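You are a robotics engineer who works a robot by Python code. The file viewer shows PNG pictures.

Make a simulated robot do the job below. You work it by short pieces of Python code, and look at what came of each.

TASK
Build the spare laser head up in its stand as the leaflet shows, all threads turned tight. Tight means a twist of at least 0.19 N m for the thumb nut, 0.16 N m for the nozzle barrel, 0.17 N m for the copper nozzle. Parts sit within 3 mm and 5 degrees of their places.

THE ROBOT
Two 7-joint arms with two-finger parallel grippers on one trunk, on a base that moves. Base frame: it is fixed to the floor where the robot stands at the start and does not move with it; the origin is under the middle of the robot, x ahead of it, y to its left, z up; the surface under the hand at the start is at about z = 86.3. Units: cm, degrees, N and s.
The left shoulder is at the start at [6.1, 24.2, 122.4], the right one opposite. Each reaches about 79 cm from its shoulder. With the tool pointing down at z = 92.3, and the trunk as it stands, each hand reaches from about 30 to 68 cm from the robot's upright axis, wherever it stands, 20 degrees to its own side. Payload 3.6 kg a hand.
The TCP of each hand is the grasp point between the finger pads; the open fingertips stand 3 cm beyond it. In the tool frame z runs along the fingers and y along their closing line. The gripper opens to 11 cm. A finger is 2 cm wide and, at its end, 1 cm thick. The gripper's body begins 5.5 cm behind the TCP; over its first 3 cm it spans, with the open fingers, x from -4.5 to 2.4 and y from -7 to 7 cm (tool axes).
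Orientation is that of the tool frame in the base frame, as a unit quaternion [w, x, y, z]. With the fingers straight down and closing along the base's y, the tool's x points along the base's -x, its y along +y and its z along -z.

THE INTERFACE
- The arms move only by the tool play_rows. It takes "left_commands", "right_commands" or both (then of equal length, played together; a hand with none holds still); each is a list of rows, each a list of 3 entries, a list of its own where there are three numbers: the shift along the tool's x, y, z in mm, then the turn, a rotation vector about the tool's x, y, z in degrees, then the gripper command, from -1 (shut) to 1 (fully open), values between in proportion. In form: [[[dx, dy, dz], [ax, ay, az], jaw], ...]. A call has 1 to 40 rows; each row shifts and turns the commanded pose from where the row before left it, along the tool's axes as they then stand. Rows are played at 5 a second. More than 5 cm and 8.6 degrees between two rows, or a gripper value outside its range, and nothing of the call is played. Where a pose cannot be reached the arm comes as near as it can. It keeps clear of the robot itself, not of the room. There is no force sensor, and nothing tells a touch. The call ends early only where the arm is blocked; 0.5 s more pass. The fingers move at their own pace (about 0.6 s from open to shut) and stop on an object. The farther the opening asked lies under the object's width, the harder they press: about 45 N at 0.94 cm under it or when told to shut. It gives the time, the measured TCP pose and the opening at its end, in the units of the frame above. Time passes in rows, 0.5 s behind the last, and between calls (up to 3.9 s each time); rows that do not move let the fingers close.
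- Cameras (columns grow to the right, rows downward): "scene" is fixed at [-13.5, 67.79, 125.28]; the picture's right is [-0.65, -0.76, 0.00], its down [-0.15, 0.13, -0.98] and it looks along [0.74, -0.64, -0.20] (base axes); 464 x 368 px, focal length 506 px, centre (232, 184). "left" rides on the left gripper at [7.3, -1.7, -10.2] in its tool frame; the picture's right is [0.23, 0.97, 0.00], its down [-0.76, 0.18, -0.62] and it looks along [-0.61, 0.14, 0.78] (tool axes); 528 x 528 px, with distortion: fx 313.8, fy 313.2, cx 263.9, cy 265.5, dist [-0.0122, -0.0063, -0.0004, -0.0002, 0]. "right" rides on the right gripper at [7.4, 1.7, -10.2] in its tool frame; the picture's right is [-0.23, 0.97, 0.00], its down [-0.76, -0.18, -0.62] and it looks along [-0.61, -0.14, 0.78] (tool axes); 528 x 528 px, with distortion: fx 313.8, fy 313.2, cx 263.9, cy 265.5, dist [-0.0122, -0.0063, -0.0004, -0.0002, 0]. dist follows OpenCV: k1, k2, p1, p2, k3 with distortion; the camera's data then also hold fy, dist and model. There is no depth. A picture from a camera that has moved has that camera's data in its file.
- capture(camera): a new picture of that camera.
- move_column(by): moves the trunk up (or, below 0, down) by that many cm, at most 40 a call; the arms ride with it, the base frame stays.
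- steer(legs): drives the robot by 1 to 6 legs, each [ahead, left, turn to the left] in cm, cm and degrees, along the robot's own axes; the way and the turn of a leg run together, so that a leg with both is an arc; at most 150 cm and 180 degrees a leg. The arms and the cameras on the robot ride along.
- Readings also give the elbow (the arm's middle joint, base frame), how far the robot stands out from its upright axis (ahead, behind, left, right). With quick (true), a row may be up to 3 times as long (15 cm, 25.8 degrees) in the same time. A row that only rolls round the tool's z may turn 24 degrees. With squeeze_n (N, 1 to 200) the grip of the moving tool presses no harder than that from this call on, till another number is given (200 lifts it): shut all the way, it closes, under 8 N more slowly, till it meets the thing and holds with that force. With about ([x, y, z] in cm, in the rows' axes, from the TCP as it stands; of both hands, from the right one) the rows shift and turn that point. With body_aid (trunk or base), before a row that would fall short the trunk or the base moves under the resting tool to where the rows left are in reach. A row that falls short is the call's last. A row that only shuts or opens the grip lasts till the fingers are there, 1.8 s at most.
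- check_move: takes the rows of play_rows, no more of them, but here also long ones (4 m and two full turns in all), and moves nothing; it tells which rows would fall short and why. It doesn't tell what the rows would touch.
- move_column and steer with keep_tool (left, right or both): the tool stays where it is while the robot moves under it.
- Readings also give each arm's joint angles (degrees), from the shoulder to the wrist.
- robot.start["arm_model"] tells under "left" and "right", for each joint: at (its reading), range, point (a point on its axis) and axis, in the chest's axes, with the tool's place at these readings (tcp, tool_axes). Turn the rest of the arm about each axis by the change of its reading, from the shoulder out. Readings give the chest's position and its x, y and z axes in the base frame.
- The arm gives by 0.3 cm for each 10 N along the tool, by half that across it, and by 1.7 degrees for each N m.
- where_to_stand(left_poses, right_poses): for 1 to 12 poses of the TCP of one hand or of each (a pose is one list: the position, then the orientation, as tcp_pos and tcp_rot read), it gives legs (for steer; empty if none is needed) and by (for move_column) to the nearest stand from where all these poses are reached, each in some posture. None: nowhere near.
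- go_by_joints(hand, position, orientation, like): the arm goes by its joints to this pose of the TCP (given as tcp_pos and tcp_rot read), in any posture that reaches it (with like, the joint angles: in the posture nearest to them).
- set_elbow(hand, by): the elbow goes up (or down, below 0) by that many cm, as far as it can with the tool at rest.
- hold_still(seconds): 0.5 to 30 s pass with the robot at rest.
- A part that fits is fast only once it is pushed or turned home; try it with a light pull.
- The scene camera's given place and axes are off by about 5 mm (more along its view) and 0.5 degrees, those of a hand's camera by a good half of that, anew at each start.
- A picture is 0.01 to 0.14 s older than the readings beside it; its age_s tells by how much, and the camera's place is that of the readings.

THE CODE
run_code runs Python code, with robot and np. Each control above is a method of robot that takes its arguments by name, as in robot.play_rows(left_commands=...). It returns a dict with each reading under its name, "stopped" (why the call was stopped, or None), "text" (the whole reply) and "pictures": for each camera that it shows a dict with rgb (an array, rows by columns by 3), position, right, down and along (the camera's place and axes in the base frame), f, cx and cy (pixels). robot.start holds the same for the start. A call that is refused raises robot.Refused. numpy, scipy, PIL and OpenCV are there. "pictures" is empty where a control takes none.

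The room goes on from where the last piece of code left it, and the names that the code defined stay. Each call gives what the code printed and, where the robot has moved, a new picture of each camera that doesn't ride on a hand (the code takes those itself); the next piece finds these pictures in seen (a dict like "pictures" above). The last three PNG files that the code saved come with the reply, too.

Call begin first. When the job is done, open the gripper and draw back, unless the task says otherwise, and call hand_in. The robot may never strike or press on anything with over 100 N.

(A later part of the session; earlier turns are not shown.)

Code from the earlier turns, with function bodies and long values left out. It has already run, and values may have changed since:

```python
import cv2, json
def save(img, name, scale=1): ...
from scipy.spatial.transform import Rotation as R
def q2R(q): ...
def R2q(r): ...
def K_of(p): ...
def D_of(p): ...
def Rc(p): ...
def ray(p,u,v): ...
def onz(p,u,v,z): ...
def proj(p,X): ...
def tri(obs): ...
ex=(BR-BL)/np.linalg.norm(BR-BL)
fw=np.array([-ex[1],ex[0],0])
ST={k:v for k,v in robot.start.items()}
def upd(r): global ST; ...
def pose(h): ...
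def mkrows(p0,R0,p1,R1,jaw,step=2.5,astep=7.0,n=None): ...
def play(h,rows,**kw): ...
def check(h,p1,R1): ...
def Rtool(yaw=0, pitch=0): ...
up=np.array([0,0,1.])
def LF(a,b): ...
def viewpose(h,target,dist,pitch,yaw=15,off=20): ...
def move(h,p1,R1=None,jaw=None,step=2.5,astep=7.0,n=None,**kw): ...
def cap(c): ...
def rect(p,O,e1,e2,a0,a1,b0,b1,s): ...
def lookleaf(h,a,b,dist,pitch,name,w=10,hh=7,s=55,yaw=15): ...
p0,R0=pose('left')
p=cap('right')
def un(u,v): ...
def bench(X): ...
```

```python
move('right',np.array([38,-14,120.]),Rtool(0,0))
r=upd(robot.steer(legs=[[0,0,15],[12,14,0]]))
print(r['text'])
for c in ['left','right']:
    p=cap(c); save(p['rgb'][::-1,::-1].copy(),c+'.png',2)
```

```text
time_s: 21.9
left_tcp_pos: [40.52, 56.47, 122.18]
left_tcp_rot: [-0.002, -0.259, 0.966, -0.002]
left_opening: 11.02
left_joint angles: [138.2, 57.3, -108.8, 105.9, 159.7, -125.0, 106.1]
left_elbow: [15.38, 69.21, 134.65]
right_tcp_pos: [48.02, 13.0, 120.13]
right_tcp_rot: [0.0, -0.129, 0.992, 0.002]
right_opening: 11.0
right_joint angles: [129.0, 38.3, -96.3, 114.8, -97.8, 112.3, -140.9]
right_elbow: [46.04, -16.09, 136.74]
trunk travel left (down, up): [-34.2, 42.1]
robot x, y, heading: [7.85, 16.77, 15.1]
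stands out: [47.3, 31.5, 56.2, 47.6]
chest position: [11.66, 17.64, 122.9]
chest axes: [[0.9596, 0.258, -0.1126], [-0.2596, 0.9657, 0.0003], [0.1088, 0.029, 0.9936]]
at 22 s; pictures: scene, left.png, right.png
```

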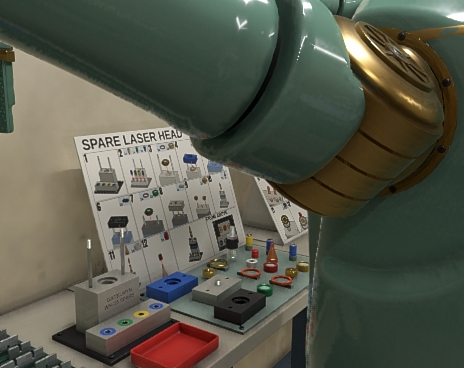

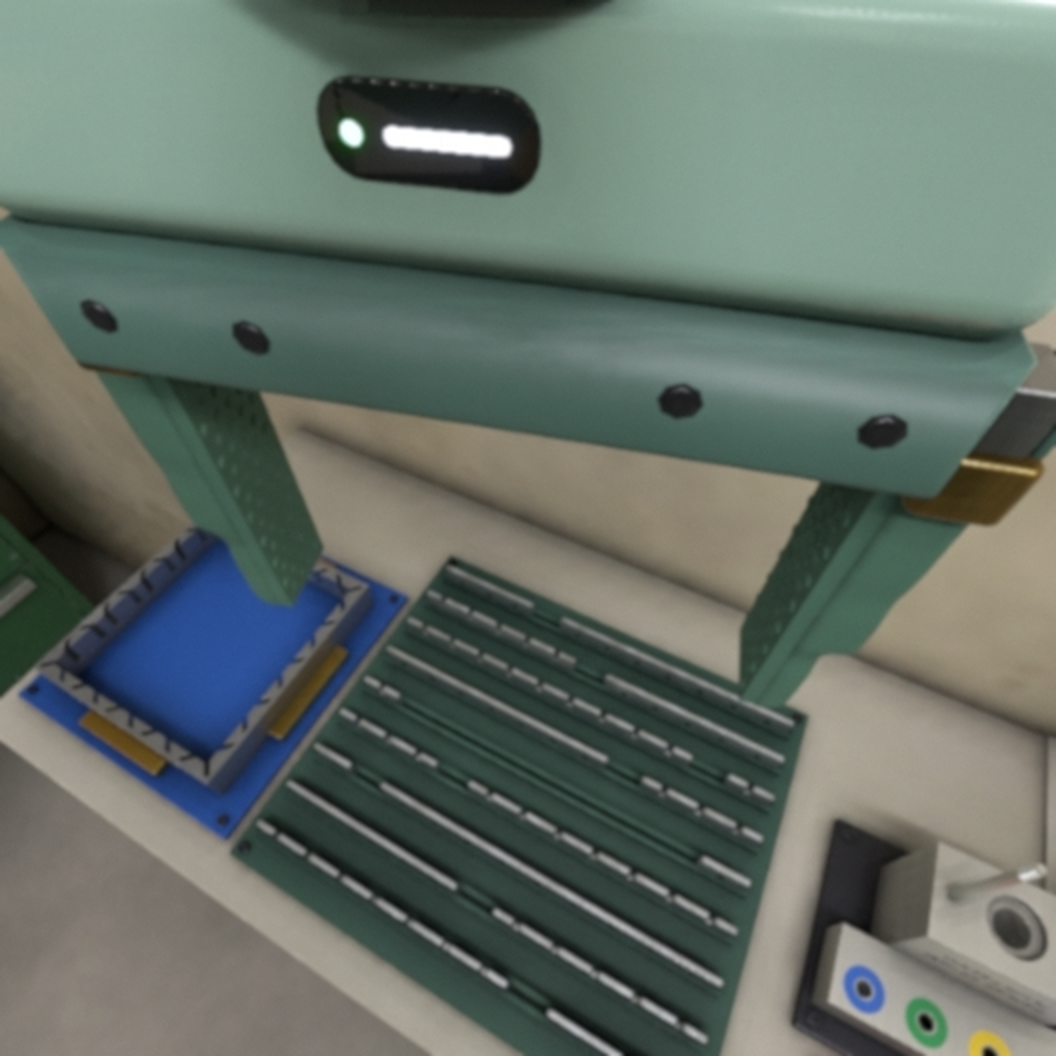

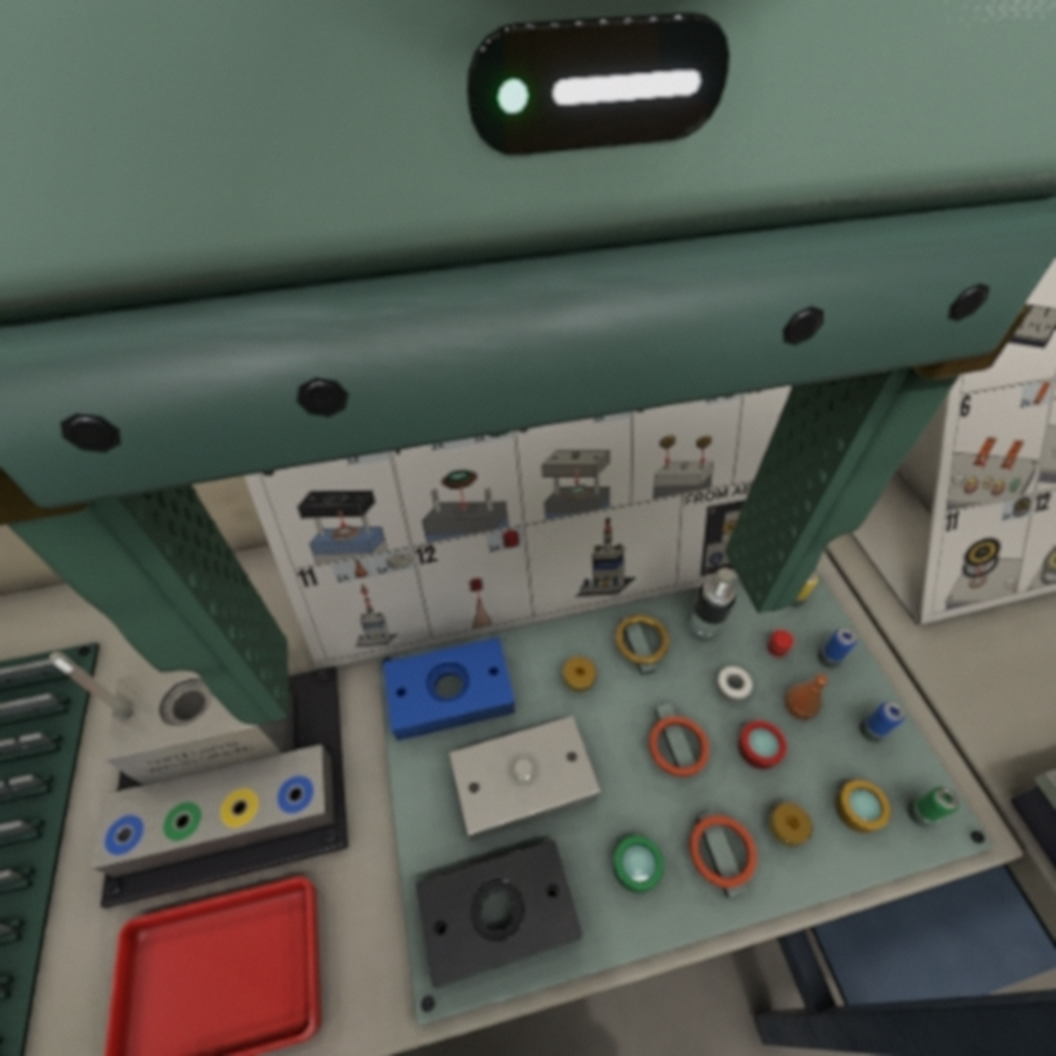

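```python
a15=np.radians(15); ex=np.array([np.sin(a15),-np.cos(a15),0]); fw=np.array([np.cos(a15),np.sin(a15),0])
MB=np.stack([ex,fw,up],1)
def B(u,w=None,z=None):
    if w is None: u,w,z=u
    return MB@np.array([u,w,z],float)
def bench(X): return np.array(X)@MB
def RB(yaw=0,pitch=0): return Rtool(15+yaw,pitch)
import pickle
SH=[]
def shot(c):
    p=cap(c); p=dict(p); p['cam']=c; p['tcp'],p['Rt']=pose(c); p['id']=len(SH); p['open']=ST[c+'_opening']; p['t']=ST['time_s']; SH.append(p); return p
def rel(p):
    Rt=p['Rt']; return Rt.inv().apply(p['position']-p['tcp']), np.degrees((Rt.inv()*R.from_matrix(Rc(p))).as_rotvec())
def show(p,name='a.png',s=2): save(p['rgb'][::-1,::-1].copy(),name,s)
views=[(12,54,106,0,0),(18,52,101,0,0),(6,50,101,0,0),(12,54,104,50,0),(14,54,104,90,0),(12,54,104,-45,0),(10,54,104,-80,0),(12,54,106,0,-18)]
for u,w,z,y,pt_ in views:
    print(check('right',B(u,w,z),RB(y,pt_)))
    move('right',B(u,w,z),RB(y,pt_)); p=shot('right'); print(p['id'],bench(p['tcp']),*rel(p),ST['right_joint angles'],ST['chest position'])
def mosaic(ps,name,cols=4,s=1,crop=None):
    ims=[p['rgb'][::-1,::-1] for p in ps]
    if crop: ims=[i[crop:] for i in ims]
    while len(ims)%cols: ims.append(np.zeros_like(ims[0]))
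    M=np.vstack([np.hstack(ims[i:i+cols]) for i in range(0,len(ims),cols)]); save(M,name,s)
mosaic(SH,'a.png',cols=3,crop=190)
```

```text
every row is in reach
0 [ 11.979  54.134 105.78 ] [  7.43    1.712 -10.28 ] [-27.537 -34.526  98.591] [116.3, 56.9, -109.9, 117.4, -112.4, 99.1, -152.2] [11.67, 17.69, 122.9]
every row is in reach
1 [ 17.977  52.061 101.12 ] [  7.343   1.648 -10.2  ] [-27.461 -34.583  98.596] [113.1, 68.0, -114.5, 120.3, -117.9, 94.6, -157.5] [11.69, 17.69, 122.9]
every row is in reach
2 [  6.052  49.863 100.96 ] [  7.351   1.725 -10.217] [-27.481 -34.613  98.732] [110.2, 50.1, -110.2, 126.9, -116.6, 92.2, -132.2] [11.86, 17.67, 122.43]
right hand would fall short: row 6, 7, 8 (row 6: joint 7 at its end (1 is at the shoulder); short by 0.7 cm and 5.0 degrees; another posture of the arm reaches the last pose; with body_aid the robot looks for a place from which the rows are in reach)
off by 2.6 17.2 time_s: 28.8
left_tcp_pos: [40.63, 56.45, 122.07]
left_tcp_rot: [-0.001, -0.259, 0.966, -0.002]
left_opening: 11.02
left_joint angles: [139.0, 57.2, -108.8, 105.6, 160.6, -125.8, 106.6]
left_elbow: [15.47, 69.09, 134.49]
right_tcp_pos: [53.5, 4.01, 102.99]
right_tcp_rot: [0.001, -0.405, 0.914, 0.003
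3 [  9.973  52.715 102.99 ] [  7.403   1.651 -10.294] [-27.495 -34.4    98.607] [135.6, 45.5, -138.8, 121.2, -94.8, 72.0, -172.6] [11.88, 17.68, 122.46]
right hand would fall short: row 1, 2, 3, 4, 5, 6, 7, 8, 9 (row 1: joint 3, 7 at its end (1 is at the shoulder); short by 0.5 cm and 6.0 degrees; another posture of the arm reaches the last pose; with body_aid the robot looks for a place from which the rows are in reach)
off by 4.4 56.6 time_s: 29.3
left_tcp_pos: [40.55, 56.55, 122.02]
left_tcp_rot: [-0.002, -0.261, 0.965, -0.001]
left_opening: 11.02
left_joint angles: [139.2, 57.2, -108.8, 105.6, 160.8, -125.9, 106.6]
left_elbow: [15.3, 69.15, 134.5]
right_tcp_pos: [53.36, 3.98, 102.98]
right_tcp_rot: [0.002, -0.41, 0.912, -0.002]
4 [  9.966  52.572 102.98 ] [  7.288   1.643 -10.253] [-27.433 -34.398  98.754] [140.3, 41.2, -145.3, 121.6, -89.5, 65.6, -172.2] [11.97, 17.79, 122.33]
every row is in reach
5 [ 12.01   54.095 103.93 ] [  7.36    1.808 -10.255] [-27.589 -34.472  98.693] [124.4, 54.1, -122.8, 117.3, -105.5, 88.6, -103.6] [11.9, 17.66, 122.42]
every row is in reach
6 [  9.993  53.869 103.92 ] [  7.349   1.858 -10.231] [-27.367 -34.471  98.763] [121.0, 51.9, -118.3, 118.1, -107.6, 90.2, -65.5] [11.9, 17.66, 122.42]
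every row is in reach
7 [ 12.116  54.066 106.   ] [  7.341   1.773 -10.455] [-27.231 -34.485  98.67 ] [125.7, 46.2, -125.3, 103.1, -92.0, 102.9, -166.5] [11.96, 17.75, 122.25]
at 36 s; pictures: scene, a.png
```

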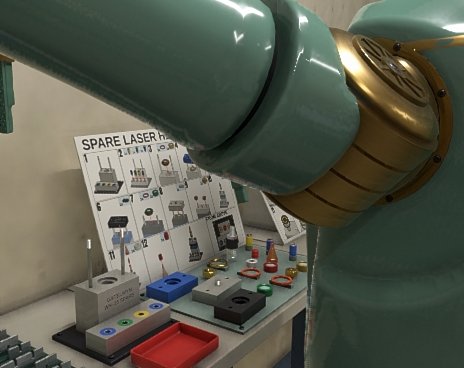

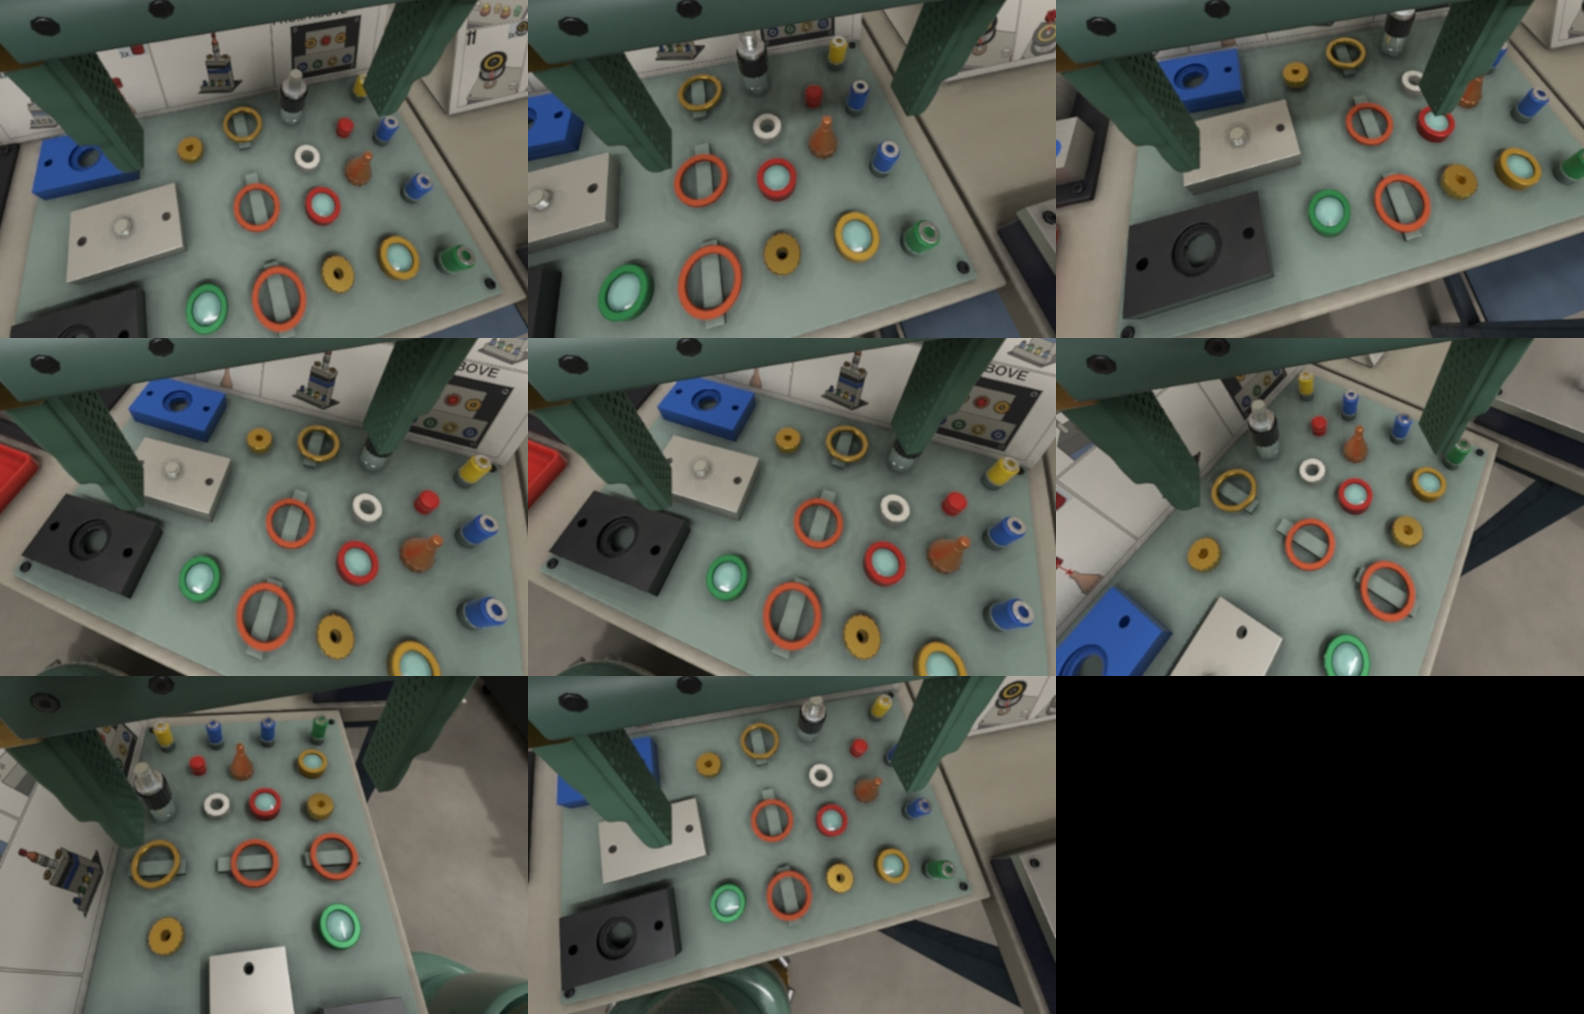

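```python
def mo(i,x,y,cols=3,crop=190,base=0):
    k=i-base; return (SH[i],527-(x-528*(k%cols)),527-(y-(528-crop)*(k//cols)+crop))
init={
'ringA':[mo(0,256,207),mo(6,254,863),mo(3,291,522)],
'ringB':[mo(0,279,298),mo(6,333,857),mo(3,266,616)],
'brass':[mo(0,243,124),mo(6,156,864),mo(3,318,442)],
'greyR':[mo(0,166,216),mo(6,249,968),mo(3,209,482)],
'greyL':[mo(0,82,241),mo(7,612,849)],
'scrFR':[mo(0,490,283),mo(6,331,721),mo(7,963,886)],
'scrFL':[mo(3,25,566),mo(7,569,993),mo(2,1128,332)],
'blkL':[mo(3,55,526),mo(7,573,950),mo(2,1142,264)],
'blkR':[mo(3,127,552),mo(7,662,923),mo(2,1248,233)],
'bluL':[mo(3,150,395),mo(0,48,162),mo(2,1163,83)],
'bluR':[mo(3,206,409),mo(2,1226,70),mo(5,1124,621)],
'lensG':[mo(0,206,308),mo(6,340,926),mo(3,200,578)],
'lensR':[mo(0,322,205),mo(6,264,802),mo(3,357,562)],
'lensY':[mo(0,399,257),mo(6,313,761),mo(1,857,235)],
'nut1':[mo(0,190,148),mo(6,165,935),mo(3,259,438)],
'nut2':[mo(0,338,273),mo(6,321,804),mo(3,335,636)],
'white':[mo(0,307,156),mo(6,216,803),mo(3,367,507)],
'cap':[mo(0,345,124),mo(6,197,762),mo(3,429,498)],
'nozzle':[mo(0,369,155),mo(6,241,745),mo(3,438,540)],
'cY':[mo(6,161,728),mo(3,482,463),mo(1,840,42)],
'cB1':[mo(0,391,121),mo(6,213,725),mo(3,488,523)],
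'cB2':[mo(0,425,181),mo(6,268,722),mo(3,495,611)],
'cG':[mo(0,464,256),mo(6,322,720),mo(1,928,233)],
'barrel':[mo(0,294,73),mo(6,143,767),mo(1,750,34)],
}
PT={}
for k,o in init.items():
    X,e=tri(o);PT[k]=X;print(k,bench(X),np.round(e,2))
for i in range(8):
    p=SH[i];Rt=R.from_matrix(Rc(p))*R.from_rotvec(np.radians([-27.46,-34.5,98.68])).inv()
    print(bench(p['position']-Rt.apply([7.36,1.75,-10.26])),bench(p['tcp']),np.degrees((RB(views[i][3],views[i][4]).inv()*Rt).as_rotvec()))
```

```text
ringA [11.515 54.72  86.802] [0.15 0.   0.16]
ringB [11.783 47.778 86.52 ] [0.08 0.03 0.12]
brass [11.837 63.12  86.954] [0.12 0.04 0.14]
greyR [ 3.936 55.274 88.113] [0.08 0.03 0.05]
greyL [-2.622 54.631 88.62 ] [0.05 0.05]
scrFR [28.534 44.638 86.089] [0.09 0.06 0.14]
scrFL [-6.874 44.392 87.151] [0.15 0.16 0.06]
blkL [-5.658 47.564 88.786] [0.14 0.14 0.06]
blkR [ 0.943 47.935 88.652] [0.04 0.13 0.1 ]
bluL [-5.291 61.27  89.768] [0.08 0.39 0.31]
bluR [-0.048 62.776 87.939] [0.08 0.07 0.07]
lensG [ 6.321 48.358 87.017] [0.08 0.03 0.1 ]
lensR [17.265 53.499 86.925] [0.14 0.07 0.07]
lensY [21.779 48.143 87.267] [0.06 0.04 0.1 ]
nut1 [ 6.297 61.423 87.396] [0.13 0.07 0.06]
nut2 [16.555 48.203 87.484] [0.03 0.05 0.09]
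white [17.347 58.153 87.016] [0.12 0.06 0.05]
cap [22.046 60.329 87.626] [0.09 0.05 0.15]
nozzle [21.622 55.578 90.674] [0.07 0.06 0.13]
cY [25.717 64.288 89.259] [0.18 0.08 0.1 ]
cB1 [25.679 58.682 89.422] [0.02 0.16 0.15]
cB2 [25.832 52.716 89.318] [0.03 0.09 0.1 ]
cG [25.659 46.894 89.473] [0.04 0.1  0.13]
barrel [17.148 63.233 93.599] [0.21 0.12 0.17]
[ 12.007  54.079 105.809] [ 11.979  54.134 105.78 ] [ 0.004 -0.069 -0.013]
[ 18.086  52.088 101.069] [ 17.977  52.061 101.12 ] [ 0.077 -0.049  0.017]
[  6.094  49.883 100.928] [  6.052  49.863 100.96 ] [ 0.167 -0.174  0.149]
[ 10.063  52.718 103.018] [  9.973  52.715 102.99 ] [-0.287 -0.261 17.1  ]
[ 10.018  52.675 102.962] [  9.966  52.572 102.98 ] [ 0.232  0.08  56.625]
[ 11.966  54.158 103.931] [ 12.01   54.095 103.93 ] [0.14  0.342 0.258]
[  9.97   53.963 103.881] [  9.993  53.869 103.92 ] [ 0.04  -0.077 -0.086]
[ 12.117  54.111 106.173] [ 12.116  54.066 106.   ] [-0.118  0.005 -0.154]
at 36 s; pictures: none, as the robot has not moved
```

```python
from scipy.optimize import least_squares
from scipy import ndimage as ndi
def chan(p,kind):
    I=p['rgb'].astype(np.float32);r,g,b=I[...,0],I[...,1],I[...,2]
    return {'lum':(r+g+b)/3,'red':r-g,'yel':(r+g)/2-b,'grn':g-r,'blu':b-r,'r':r,'g':g,'b':b,'rb':r-b}[kind]
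def samp(I,uv): return ndi.map_coordinates(I,[uv[...,1],uv[...,0]],order=3,mode='nearest',prefilter=True)
def edgepts(p,c,r,dr,kind,sign,angs=None,I=None):
    # c in world; horizontal circle; sign=+1: channel rises outward; sign=0: ridge (max)
    if I is None: I=chan(p,kind)
    if angs is None: angs=np.arange(0,360,7.5)
    a=np.radians(angs); rs=np.linspace(r-dr,r+dr,41)
    dirs=np.cos(a)[:,None]*ex+np.sin(a)[:,None]*fw
    X=c+dirs[:,None,:]*rs[None,:,None]
    uv=proj(p,X.reshape(-1,3)).reshape(len(a),len(rs),2)
    V=samp(I,uv); G=ndi.gaussian_filter1d(V,2,axis=1,order=1,mode='nearest')*sign if sign else ndi.gaussian_filter1d(V,3,axis=1,mode='nearest')
    out=[]
    for i in range(len(a)):
        j=np.argmax(G[i])
        if j<=1 or j>=len(rs)-2: continue
        if uv[i].min()<1 or uv[i].max()>526: continue
        d=(G[i,j-1]-G[i,j+1])/(2*(G[i,j-1]-2*G[i,j]+G[i,j+1])+1e-9)
        rr=rs[j]+d*(rs[1]-rs[0]); out.append(np.r_[c+dirs[i]*rr,G[i,j]])
    return np.array(out)
def fitcirc(p,c,r,dr,kind,sign,angs=None,fixr=False,it=3):
    c=np.array(c,float);I=chan(p,kind)
    for k in range(it):
        E=edgepts(p,c,r,dr,kind,sign,angs,I)
        if len(E)<8: return None
        E=E[E[:,3]>0.35*np.median(E[:,3])]
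        f=lambda x:np.hypot(E[:,0]-x[0],E[:,1]-x[1])-(r if fixr else x[2])
        s=least_squares(f,[c[0],c[1],r],loss='cauchy',f_scale=0.02)
        c[:2]=s.x[:2]
        if not fixr:r=s.x[2]
    return c,r,float(np.median(np.abs(s.fun))),len(E)
spec={'ringA':(1.6,0.45,'red',0),'ringB':(1.6,0.45,'red',0),'brass':(1.6,.45,'rb',0),
'greyR':(.3,.28,'lum',1),'greyL':(.3,.28,'lum',1),'scrFR':(.4,.35,'lum',1),'scrFL':(.4,.35,'lum',1),'blkL':(.3,.28,'lum',1),'blkR':(.3,.28,'lum',1),'bluL':(.3,.28,'b',1),'bluR':(.3,.28,'b',1),
'lensR':(.85,.35,'red',1),'lensY':(.85,.35,'rb',1),'lensG':(.85,.35,'b',-1)}
OBS=[]
for k,(r,dr,kind,sg) in spec.items():
    for p in SH[:8]:
        uv=proj(p,PT[k])[0]
        if uv.min()<12 or uv[0]>515 or uv[1]>290: continue
        f=fitcirc(p,PT[k],r,dr,kind,sg)
        if f is None: continue
        c,rr,e,n=f
        ok=e<0.03 and n>=36
        if ok: OBS.append((p['id'],k,proj(p,c)[0]))
        print(k,p['id'],bench(c),round(rr,3),round(e,3),n,ok)
```

```text
ringA 0 [11.462 54.675 86.802] 1.806 0.004 48 True
ringA 1 [11.377 54.889 86.802] 1.827 0.003 48 True
ringA 2 [11.772 54.946 86.802] 1.824 0.005 48 True
ringA 3 [11.536 54.834 86.802] 1.823 0.003 48 True
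ringA 4 [11.609 54.844 86.802] 1.821 0.004 48 True
ringA 5 [11.5   54.78  86.802] 1.82 0.004 48 True
ringA 6 [11.642 54.686 86.802] 1.814 0.005 48 True
ringA 7 [11.529 54.536 86.802] 1.817 0.003 48 True
ringB 0 [11.703 47.783 86.52 ] 1.832 0.004 48 True
ringB 1 [11.536 47.965 86.52 ] 1.853 0.002 48 True
ringB 2 [12.082 48.048 86.52 ] 1.851 0.005 48 True
ringB 3 [11.751 47.906 86.52 ] 1.848 0.004 48 True
ringB 4 [11.824 47.931 86.52 ] 1.843 0.002 48 True
ringB 5 [11.8   47.803 86.52 ] 1.843 0.004 48 True
ringB 6 [11.957 47.674 86.52 ] 1.833 0.005 48 True
ringB 7 [11.755 47.558 86.52 ] 1.84 0.005 48 True
brass 0 [11.767 63.087 86.954] 1.793 0.009 48 True
brass 1 [11.744 63.311 86.954] 1.804 0.009 48 True
brass 2 [12.061 63.4   86.954] 1.8 0.005 48 True
brass 3 [11.856 63.29  86.954] 1.805 0.009 48 True
brass 4 [11.935 63.271 86.954] 1.8 0.008 48 True
brass 5 [11.77  63.277 86.954] 1.81 0.01 48 True
brass 6 [11.924 63.19  86.954] 1.806 0.006 48 True
brass 7 [11.852 63.026 86.954] 1.805 0.005 48 True
greyR 0 [ 3.859 55.235 88.113] 0.341 0.005 48 True
greyR 1 [ 3.804 55.421 88.113] 0.342 0.006 48 True
greyR 2 [ 4.059 55.482 88.113] 0.342 0.004 48 True
greyR 3 [ 3.93  55.364 88.113] 0.332 0.004 48 True
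greyR 4 [ 4.012 55.383 88.113] 0.334 0.003 48 True
greyR 5 [ 3.814 55.384 88.113] 0.352 0.008 48 True
greyR 6 [ 3.963 55.343 88.113] 0.345 0.006 48 True
greyR 7 [ 3.876 55.153 88.113] 0.337 0.003 48 True
greyL 0 [-2.608 54.644 88.62 ] 0.331 0.006 48 True
greyL 2 [-2.686 54.741 88.62 ] 0.467 0.051 43 False
greyL 3 [-2.504 54.631 88.62 ] 0.38 0.016 28 False
greyL 4 [-2.692 54.676 88.62 ] 0.212 0.026 47 True
greyL 7 [-2.655 54.64  88.62 ] 0.328 0.005 48 True
scrFR 0 [28.435 44.702 86.089] 0.411 0.012 48 True
scrFR 1 [28.536 44.789 86.089] 0.416 0.012 48 True
scrFR 5 [28.431 44.795 86.089] 0.405 0.022 48 True
scrFR 7 [28.586 44.503 86.089] 0.412 0.012 48 True
scrFL 3 [-6.664 44.418 87.151] 0.406 0.016 48 True
scrFL 4 [-6.568 44.45  87.151] 0.403 0.017 48 True
scrFL 7 [-7.025 44.371 87.151] 0.42 0.011 37 True
blkL 2 [-5.7   47.635 88.786] 0.347 0.012 48 True
blkL 3 [-5.574 47.585 88.786] 0.32 0.007 48 True
blkL 4 [-5.468 47.635 88.786] 0.324 0.01 48 True
blkL 7 [-5.819 47.501 88.786] 0.338 0.007 48 True
blkR 2 [ 0.858 47.981 88.652] 0.356 0.007 48 True
blkR 3 [ 0.927 47.955 88.652] 0.333 0.005 48 True
blkR 4 [ 1.004 47.984 88.652] 0.332 0.007 48 True
blkR 7 [ 0.775 47.825 88.652] 0.338 0.006 48 True
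bluL 0 [-5.721 61.491 89.768] 0.309 0.007 48 True
bluL 2 [-5.024 61.368 89.768] 0.403 0.034 39 False
bluL 3 [-5.423 61.439 89.768] 0.288 0.007 48 True
bluL 4 [-5.286 61.416 89.768] 0.287 0.006 48 True
bluL 7 [-5.46  61.059 89.768] 0.386 0.072 48 False
bluR 0 [ 0.188 62.834 87.939] 0.514 0.074 40 False
bluR 1 [-0.201 62.844 87.939] 0.337 0.009 48 True
bluR 2 [ 0.124 62.936 87.939] 0.327 0.005 48 True
bluR 3 [-0.053 62.779 87.939] 0.313 0.008 48 True
bluR 4 [ 0.063 62.759 87.939] 0.317 0.008 48 True
bluR 5 [-0.131 62.779 87.939] 0.36 0.006 48 True
bluR 7 [-0.127 62.505 87.939] 0.397 0.038 39 False
lensR 0 [17.243 53.469 86.925] 1.042 0.008 48 True
lensR 1 [17.211 53.661 86.925] 1.053 0.009 48 True
lensR 2 [17.594 53.717 86.925] 1.047 0.006 39 True
lensR 3 [17.353 53.622 86.925] 1.05 0.007 48 True
lensR 4 [17.416 53.634 86.925] 1.049 0.006 48 True
lensR 5 [17.304 53.563 86.925] 1.05 0.007 48 True
lensR 6 [17.404 53.451 86.925] 1.041 0.009 48 True
lensR 7 [17.338 53.308 86.925] 1.055 0.005 48 True
lensY 0 [21.766 48.114 87.267] 1.032 0.005 48 True
lensY 1 [21.819 48.229 87.267] 1.042 0.006 48 True
lensY 2 [22.025 48.235 87.267] 1.021 0.009 48 True
lensY 5 [21.779 48.22  87.267] 1.029 0.005 48 True
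lensY 6 [21.802 48.173 87.267] 1.017 0.01 48 True
lensY 7 [21.891 47.952 87.267] 1.039 0.006 48 True
lensG 0 [ 6.267 48.325 87.017] 0.987 0.007 48 True
lensG 1 [ 6.179 48.467 87.017] 0.993 0.009 48 True
lensG 2 [ 6.478 48.511 87.017] 1.003 0.009 48 True
lensG 3 [ 6.332 48.415 87.017] 0.996 0.007 48 True
lensG 4 [ 6.408 48.443 87.017] 0.991 0.005 48 True
lensG 5 [ 6.271 48.415 87.017] 0.979 0.004 33 False
lensG 6 [ 6.393 48.353 87.017] 0.966 0.007 48 True
lensG 7 [ 6.277 48.17  87.017] 0.969 0.009 48 True
at 36 s; pictures: none, as the robot has not moved
```

```python
OBS=[o for o in OBS if not (o[1]=='greyL' and o[0]==4)]
def corr(p,x,dp=None):
    q=dict(p); Rw=Rc(p); pos=np.array(p['position'],float)+Rw@x[:3]; Rw=Rw@R.from_rotvec(np.radians(x[3:6])).as_matrix()
    if dp is not None:
        pos=pos+dp[:3]; Rw=R.from_rotvec(np.radians(dp[3:])).as_matrix()@Rw
    q['position']=pos;q['right'],q['down'],q['along']=Rw.T
    if len(x)>6: q['f']=p['f']*(1+x[6]/100);q['fy']=p['fy']*(1+x[6]/100);q['cx']=p['cx']+x[7];q['cy']=p['cy']+x[8]
    return q
def BA(OBS,PT,nx=6,sp=None,sa=None,x0=None,verbose=True):
    ks=sorted({o[1] for o in OBS});vs=sorted({o[0] for o in OBS})
    byv={v:([ks.index(o[1]) for o in OBS if o[0]==v],np.array([o[2] for o in OBS if o[0]==v])) for v in vs}
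    def f(z):
        x=z[:nx];X=z[nx:nx+3*len(ks)].reshape(-1,3);D=z[nx+3*len(ks):].reshape(-1,6);res=[]
        for j,v in enumerate(vs):
            q=corr(SH[v],x,D[j] if sp else None);res.append(((proj(q,X[byv[v][0]])-byv[v][1])/0.15).ravel())
        res.append(x[:3]/0.3);res.append(x[3:6]/0.4)
        if nx>6:res.append(x[6:]/np.array([1,3,3]))
        if sp:res.append((D/np.array([sp]*3+[sa]*3)).ravel())
        return np.concatenate(res)
    z0=np.r_[np.zeros(nx),np.concatenate([PT[k] for k in ks]),np.zeros(6*len(vs) if sp else 0)]
    s=least_squares(f,z0,loss='soft_l1')
    n=2*len(OBS);cov=np.linalg.inv(s.jac.T@s.jac)
    print('x',s.x[:nx],'sd',np.sqrt(np.diag(cov))[:nx],'rms px',np.sqrt(np.mean(s.fun[:n]**2))*0.15,'med',np.median(np.abs(s.fun[:n]))*.15)
    X=s.x[nx:nx+3*len(ks)].reshape(-1,3)
    if sp and verbose: print(s.x[nx+3*len(ks):].reshape(-1,6))
    return s.x[:nx],dict(zip(ks,X))
x,X=BA(OBS,PT)
for k in X:print(k,bench(X[k]))
x,X=BA(OBS,PT,sp=0.06,sa=0.12)
for k in X:print(k,bench(X[k]))
x,X=BA(OBS,PT,nx=9,sp=0.06,sa=0.12)
```

```text
x [ 0.117  0.027 -0.239 -0.697 -0.157 -0.129] sd [0.035 0.065 0.024 0.103 0.066 0.046] rms px 0.4577896004414509 med 0.22008155686098974
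blkL [-5.705 47.765 88.977]
blkR [ 0.862 48.112 88.927]
bluL [-6.091 62.075 89.389]
bluR [ 0.183 62.586 88.826]
brass [11.815 62.942 88.082]
greyL [-2.782 54.972 88.429]
greyR [ 4.036 55.339 88.911]
lensG [ 6.432 48.518 87.912]
lensR [17.154 53.516 88.104]
lensY [21.695 48.304 88.106]
ringA [11.522 54.699 87.968]
ringB [11.74  47.973 87.917]
scrFL [-7.286 44.562 86.631]
scrFR [28.306 44.962 86.864]
x [-0.046  0.176 -0.119 -0.281  0.082  0.056] sd [0.073 0.143 0.196 0.119 0.191 0.215] rms px 0.046626881971085665 med 0.029368510841095485
[[ 0.019 -0.031  0.073 -0.032 -0.059 -0.061]
 [-0.028  0.022 -0.01   0.044  0.001 -0.012]
 [ 0.021  0.016 -0.01  -0.028  0.072  0.096]
 [ 0.019 -0.009 -0.    -0.029  0.06  -0.075]
 [-0.048 -0.008  0.03   0.075 -0.01  -0.026]
 [-0.008 -0.059 -0.034  0.     0.011 -0.05 ]
 [ 0.004  0.047  0.034  0.002 -0.028  0.11 ]
 [ 0.011  0.014 -0.111 -0.031 -0.053  0.073]]
blkL [-5.7   47.79  88.934]
blkR [ 0.892 48.129 88.899]
bluL [-6.406 62.473 88.818]
bluR [ 0.253 62.503 88.882]
brass [11.855 63.037 87.832]
greyL [-2.527 54.899 88.885]
greyR [ 4.075 55.341 88.881]
lensG [ 6.451 48.522 87.893]
lensR [17.178 53.533 87.945]
lensY [21.713 48.317 87.941]
ringA [11.54  54.715 87.844]
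ringB [11.754 47.975 87.86 ]
scrFL [-7.217 44.576 86.727]
scrFR [28.3   44.948 86.744]
x [-0.05   0.159 -0.086 -0.206 -0.011  0.043 -0.01  -0.677 -0.608] sd [0.074 0.142 0.213 0.214 0.198 0.216 0.481 0.412 1.139] rms px 0.040724565714549035 med 0.022769054157365076
[[ 0.021 -0.029  0.062 -0.037 -0.056 -0.044]
 [-0.035  0.012  0.006  0.078 -0.003  0.016]
 [ 0.019  0.011 -0.022 -0.018  0.043  0.068]
 [ 0.023 -0.007  0.001 -0.035  0.061 -0.074]
 [-0.044 -0.005  0.031  0.069 -0.009 -0.026]
 [-0.004 -0.052 -0.031 -0.003  0.032 -0.063]
 [ 0.004  0.044  0.026  0.014 -0.02   0.084]
 [ 0.006  0.02  -0.116 -0.043 -0.057  0.066]]
at 36 s; pictures: none, as the robot has not moved
```

```python
def go(h,u,w,z,yaw=0,pitch=0,**kw): return move(h,B(u,w,z),RB(yaw,pitch),**kw)
go('right',4,52,112,0,0)
n0=len(SH)
for v in [(-13,52,110,0,0),(-19,60,110,0,0),(-19,50,100,0,10),(-14,50,101,15,25),(-20,56,110,-25,-15),(-16,57,110,15,-12)]:
    t=check('right',B(*v[:3]),RB(*v[3:])); print(t)
    if 'every row' not in t: continue
    if len(SH)>n0 and abs(bench(pose('right')[0])[2]-v[2])>5:
        cur=bench(pose('right')[0]); go('right',v[0] if v[2]<105 else cur[0],50,110,v[3],0)
    go('right',*v); p=shot('right'); print(p['id'],bench(p['tcp']),ST['right_joint angles'],ST['chest position'])
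mosaic(SH[n0:],'a.png',cols=3,crop=190)
```

```text
every row is in reach
8 [-12.897  52.052 109.95 ] [122.7, 13.4, -106.1, 103.6, -93.6, 90.3, -123.3] [11.95, 17.73, 122.45]
every row is in reach
9 [-19.077  59.899 110.17 ] [119.0, -1.3, -108.4, 73.6, -91.5, 95.1, -139.7] [11.94, 17.74, 122.45]
every row is in reach
10 [-18.906  50.028  99.79 ] [114.6, -0.5, -112.9, 105.1, -109.6, 78.0, -98.8] [11.94, 17.76, 122.45]
every row is in reach
off by 0.3 0.6 time_s: 45.5
left_tcp_pos: [40.41, 56.53, 122.11]
left_tcp_rot: [-0.001, -0.26, 0.965, -0.001]
left_opening: 11.02
left_joint angles: [139.1, 57.2, -108.8, 105.6, 160.8, -125.9, 106.6]
left_elbow: [15.53, 69.11, 134.59]
right_tcp_pos: [44.58, 26.53, 101.28]
right_tcp_rot: [0.209, -0.256, 0.942, 0.06
11 [-14.088  49.927 101.28 ] [121.7, 8.0, -118.9, 125.2, -130.6, 71.2, -91.2] [11.94, 17.76, 122.45]
every row is in reach
12 [-20.051  55.956 110.06 ] [114.8, 1.4, -104.1, 74.8, -83.2, 97.6, -117.1] [11.93, 17.74, 122.46]
every row is in reach
13 [-15.967  57.057 109.92 ] [118.5, 1.7, -109.2, 75.3, -87.4, 104.8, -161.5] [11.94, 17.76, 122.45]
at 50 s; pictures: scene, a.png
```

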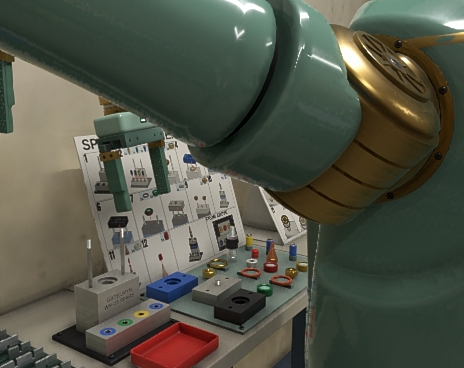

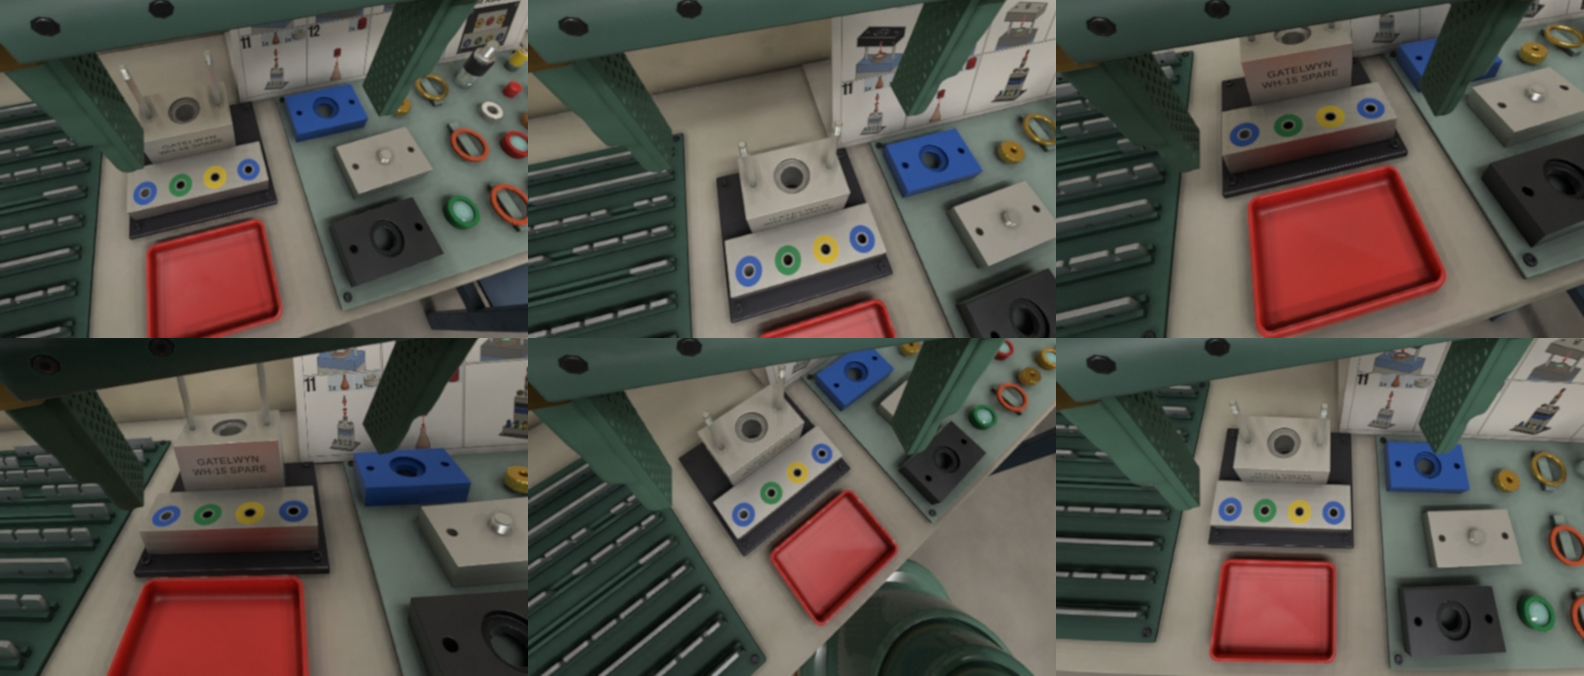

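```python
XR=np.array([-0.046,0.176,-0.119,-0.281,0.082,0.056])
PT.update(X) if False else None
x,X=BA(OBS,PT,sp=0.06,sa=0.12,verbose=False);PT.update(X);XR=x
def mo2(i,x,y):
    p,u,v=mo(i,x,y,base=8);return (corr(p,XR),u,v)
init2={'s0':[mo2(8,145,192),mo2(9,748,271),mo2(11,166,515),mo2(13,1230,509)],
's1':[mo2(8,180,185),mo2(9,788,260),mo2(11,208,514),mo2(13,1264,511)],
's2':[mo2(8,214,177),mo2(9,825,249),mo2(11,250,512),mo2(13,1299,512)],
's3':[mo2(8,248,169),mo2(9,862,238),mo2(11,293,511),mo2(13,1334,513)],
'bore':[mo2(8,184,110),mo2(9,792,174),mo2(11,229,426),mo2(13,1283,441),mo2(12,751,425)],
'postL':[mo2(8,124,68),mo2(9,742,145),mo2(13,1233,403),mo2(12,706,414)],
'postR':[mo2(8,208,52),mo2(9,838,126),mo2(13,1323,407),mo2(12,781,367)]}
for k,o in init2.items():
    Xk,e=tri(o);PT[k]=Xk;print(k,bench(Xk),np.round(e,2))
spec.update({'s0':(1.05,.35,'blu',-1),'s1':(1.05,.35,'r',1),'s2':(1.05,.35,'b',1),'s3':(1.05,.35,'blu',-1),'bore':(1.45,.25,'lum',1)})
for k in ['ringA','ringB','brass']: spec[k]=(1.74,)+spec[k][1:]
def occl(p):
    # mask of the open gripper (raw pixel coords)
    M=np.zeros((528,528),np.uint8)
    if p['cam']=='right':
        pl=np.array([[0,0],[528,0],[528,130],[478,190],[438,270],[388,312],[360,280],[392,195],[100,248],[148,318],[148,362],[122,368],[75,340],[0,275]])
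    else:
        pl=np.array([[0,0],[528,0],[528,265],[490,265],[432,330],[392,358],[366,352],[366,305],[408,245],[133,198],[165,272],[148,306],[128,305],[95,265],[0,125]])
    cv2.fillPoly(M,[527-pl],1);return M
def visible(p,X,r):
    a=np.radians(np.arange(0,360,30));uv=proj(p,X+r*(np.cos(a)[:,None]*ex+np.sin(a)[:,None]*fw))
    if uv.min()<2 or uv.max()>525: return False
    M=occl(p);return not M[uv[:,1].astype(int),uv[:,0].astype(int)].any()
def measure(p,keys,xx,verbose=False):
    q=corr(p,xx);out=[]
    for k in keys:
        r,dr,kind,sg=spec[k]
        if not visible(q,PT[k],r+dr*0.5): continue
        f=fitcirc(q,PT[k],r,dr,kind,sg)
        if f is None: continue
        c,rr,e,n=f; ok=e<0.02 and n>=40 and np.linalg.norm(c-PT[k])<0.45 and abs(rr-r)<0.12
        if verbose: print(k,p['id'],bench(c),round(rr,3),round(e,3),n,ok)
        if ok: out.append((p['id'],k,proj(q,c)[0]))
    return out
OBS=[]
for p in SH[:14]: OBS+=measure(p,spec.keys(),XR,verbose=p['id'] in(8,9,11))
x,X=BA(OBS,PT,sp=0.06,sa=0.09);PT.update(X);XR=x
for k in X:print(k,bench(X[k]),sum(o[1]==k for o in OBS))
```

```text
x [-0.046  0.176 -0.119 -0.281  0.082  0.056] sd [0.073 0.143 0.196 0.119 0.191 0.215] rms px 0.046626881971085665 med 0.029368510841095485
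s0 [-23.503  56.872  89.715] [0.08 0.07 0.04 0.08]
s1 [-20.115  56.848  89.701] [0.14 0.14 0.02 0.08]
s2 [-16.757  56.901  89.708] [0.15 0.11 0.02 0.05]
s3 [-13.333  56.957  89.65 ] [0.13 0.14 0.07 0.05]
bore [-18.455  62.316  94.482] [0.19 0.15 0.07 0.16 0.07]
postL [-21.705  62.348 101.635] [0.1  0.05 0.09 0.05]
postR [-15.206  62.241 101.85 ] [0.06 0.11 0.14 0.01]
ringA 8 [11.566 54.754 87.844] 1.746 0.007 48 True
greyR 8 [ 4.088 55.385 88.881] 0.299 0.007 48 True
greyL 8 [-2.485 54.959 88.885] 0.313 0.007 48 True
scrFL 8 [-7.095 44.677 86.727] 0.391 0.005 48 True
blkL 8 [-5.694 47.872 88.934] 0.33 0.008 48 True
blkR 8 [ 0.893 48.2   88.899] 0.317 0.013 48 True
bluL 8 [-6.291 62.518 88.818] 0.294 0.005 48 True
bluR 8 [ 0.284 62.544 88.882] 0.3 0.007 48 True
lensG 8 [ 6.45  48.589 87.893] 0.954 0.008 48 True
s0 8 [-23.574  56.761  89.715] 1.105 0.004 48 True
s1 8 [-20.196  56.796  89.701] 1.105 0.004 48 True
s2 8 [-16.81   56.816  89.708] 1.057 0.009 48 True
s3 8 [-13.422  56.871  89.65 ] 1.106 0.006 48 True
bore 8 [-18.529  62.131  94.482] 1.515 0.01 48 True
greyR 9 [ 4.298 55.499 88.881] 0.307 0.008 48 True
greyL 9 [-2.281 55.059 88.885] 0.32 0.008 48 True
bluL 9 [-6.076 62.591 88.818] 0.315 0.005 48 True
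bluR 9 [ 0.501 62.654 88.882] 0.301 0.008 48 True
s0 9 [-23.397  56.901  89.715] 1.106 0.002 48 True
s1 9 [-20.017  56.932  89.701] 1.11 0.002 48 True
s2 9 [-16.629  56.954  89.708] 1.091 0.006 48 True
s3 9 [-13.241  57.002  89.65 ] 1.105 0.006 48 True
bore 9 [-18.383  62.283  94.482] 1.531 0.007 48 True
greyL 11 [-2.397 55.182 88.885] 0.335 0.004 48 True
blkL 11 [-5.653 48.025 88.934] 0.354 0.007 48 True
bluL 11 [-6.207 62.829 88.818] 0.322 0.007 48 True
bluR 11 [ 0.408 62.832 88.882] 0.318 0.012 48 True
s0 11 [-23.549  56.838  89.715] 1.11 0.005 48 True
s1 11 [-20.167  56.883  89.701] 1.11 0.005 48 True
s2 11 [-16.778  56.901  89.708] 1.068 0.016 48 True
s3 11 [-13.401  57.002  89.65 ] 1.108 0.007 48 True
bore 11 [-18.502  62.208  94.482] 1.491 0.022 48 False
x [ 0.044  0.166 -0.134 -0.323 -0.196  0.292] sd [0.053 0.095 0.102 0.113 0.078 0.083] rms px 0.05060503398988978 med 0.02914957246983363
[[ 0.03  -0.029  0.064 -0.06  -0.032 -0.079]
 [-0.063  0.033  0.005  0.046  0.005 -0.018]
 [ 0.054  0.01  -0.017 -0.007  0.029  0.076]
 [ 0.023  0.003 -0.022 -0.028  0.027 -0.097]
 [-0.033  0.012  0.013  0.06  -0.023 -0.046]
 [-0.021 -0.078 -0.028 -0.022  0.02  -0.089]
 [-0.004  0.014  0.015 -0.01  -0.019  0.033]
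 [ 0.007  0.013 -0.127  0.009 -0.007  0.001]
 [ 0.055 -0.02  -0.014 -0.012 -0.047  0.039]
 [-0.029  0.072  0.017  0.05   0.015  0.029]
 [-0.006 -0.032  0.07  -0.042  0.003 -0.014]
 [ 0.016 -0.055 -0.059 -0.015  0.008  0.049]
 [ 0.028  0.08   0.053  0.02  -0.015  0.017]
 [-0.084 -0.013 -0.007 -0.02   0.03   0.021]]
blkL [-5.696 47.908 88.978] 9
blkR [ 0.888 48.197 88.97 ] 7
bluL [-6.227 62.482 88.981] 9
bluR [ 0.356 62.513 88.986] 9
bore [-18.469  62.338  94.334] 4
brass [11.91  62.962 87.962] 8
greyL [-2.46  54.959 88.979] 7
greyR [ 4.111 55.358 88.979] 11
lensG [ 6.432 48.554 87.99 ] 8
ringA [11.542 54.68  87.972] 9
ringB [11.71  47.972 87.979] 9
s0 [-23.542  56.94   89.606] 6
s1 [-20.145  56.95   89.605] 6
s2 [-16.746  56.957  89.595] 6
s3 [-13.356  56.976  89.6  ] 6
scrFL [-7.135 44.722 86.893] 6
scrFR [28.144 44.854 86.943] 3
at 50 s; pictures: none, as the robot has not moved
```

```python
for k,o in init.items():
    if k in X: continue
    Xk,e=tri([(corr(p,XR),u,v) for p,u,v in o]);PT[k]=Xk;print(k,bench(Xk),np.round(e,2))
go('right',10,50,108,0,0)
n0=len(SH)
for v in [(23,50,98,0,25),(21,57,99,-45,30),(15,52,97,0,35)]:
    t=check('right',B(*v[:3]),RB(*v[3:])); print(t)
    if 'every row' not in t: continue
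    go('right',*v); p=shot('right'); print(p['id'],bench(p['tcp']),bench(p['position']),ST['right_joint angles'],ST['chest position'])
for p,n in zip(SH[n0:],'abc'): save(p['rgb'][::-1,::-1][200:].copy(),n+'.png',2.8)
```

```text
lensR [17.111 53.475 87.834] [0.09 0.07 0.03]
lensY [21.607 48.22  88.045] [0.09 0.08 0.14]
nut1 [ 6.441 61.281 88.312] [0.07 0.05 0.03]
nut2 [16.379 48.306 88.386] [0.02 0.05 0.04]
white [17.224 58.027 87.919] [0.06 0.07 0.02]
cap [21.835 60.127 88.517] [0.04 0.04 0.08]
nozzle [21.402 55.48  91.456] [0.03 0.04 0.07]
cY [25.58  64.04  89.972] [0.16 0.05 0.15]
cB1 [25.381 58.49  90.263] [0.06 0.13 0.07]
cB2 [25.458 52.645 90.197] [0.04 0.06 0.03]
cG [25.367 46.964 90.263] [0.09 0.12 0.16]
barrel [17.186 63.121 94.163] [0.27 0.12 0.19]
every row is in reach
14 [23.023 49.912 97.9  ] [ 21.272  39.128 104.13 ] [119.7, 91.2, -128.6, 136.0, -142.4, 74.2, -147.9] [11.9, 17.7, 122.22]
every row is in reach
15 [20.937 57.003 99.15 ] [ 11.568  50.165 104.19 ] [114.1, 62.2, -122.6, 125.1, -152.7, 98.2, -96.9] [12.03, 17.77, 121.75]
every row is in reach
16 [15.118 52.092 97.13 ] [ 13.411  40.354 101.36 ] [123.5, 68.8, -143.8, 141.2, -164.9, 69.8, -108.8] [11.91, 17.65, 122.37]
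at 59 s; pictures: scene, a.png, b.png, c.png
```

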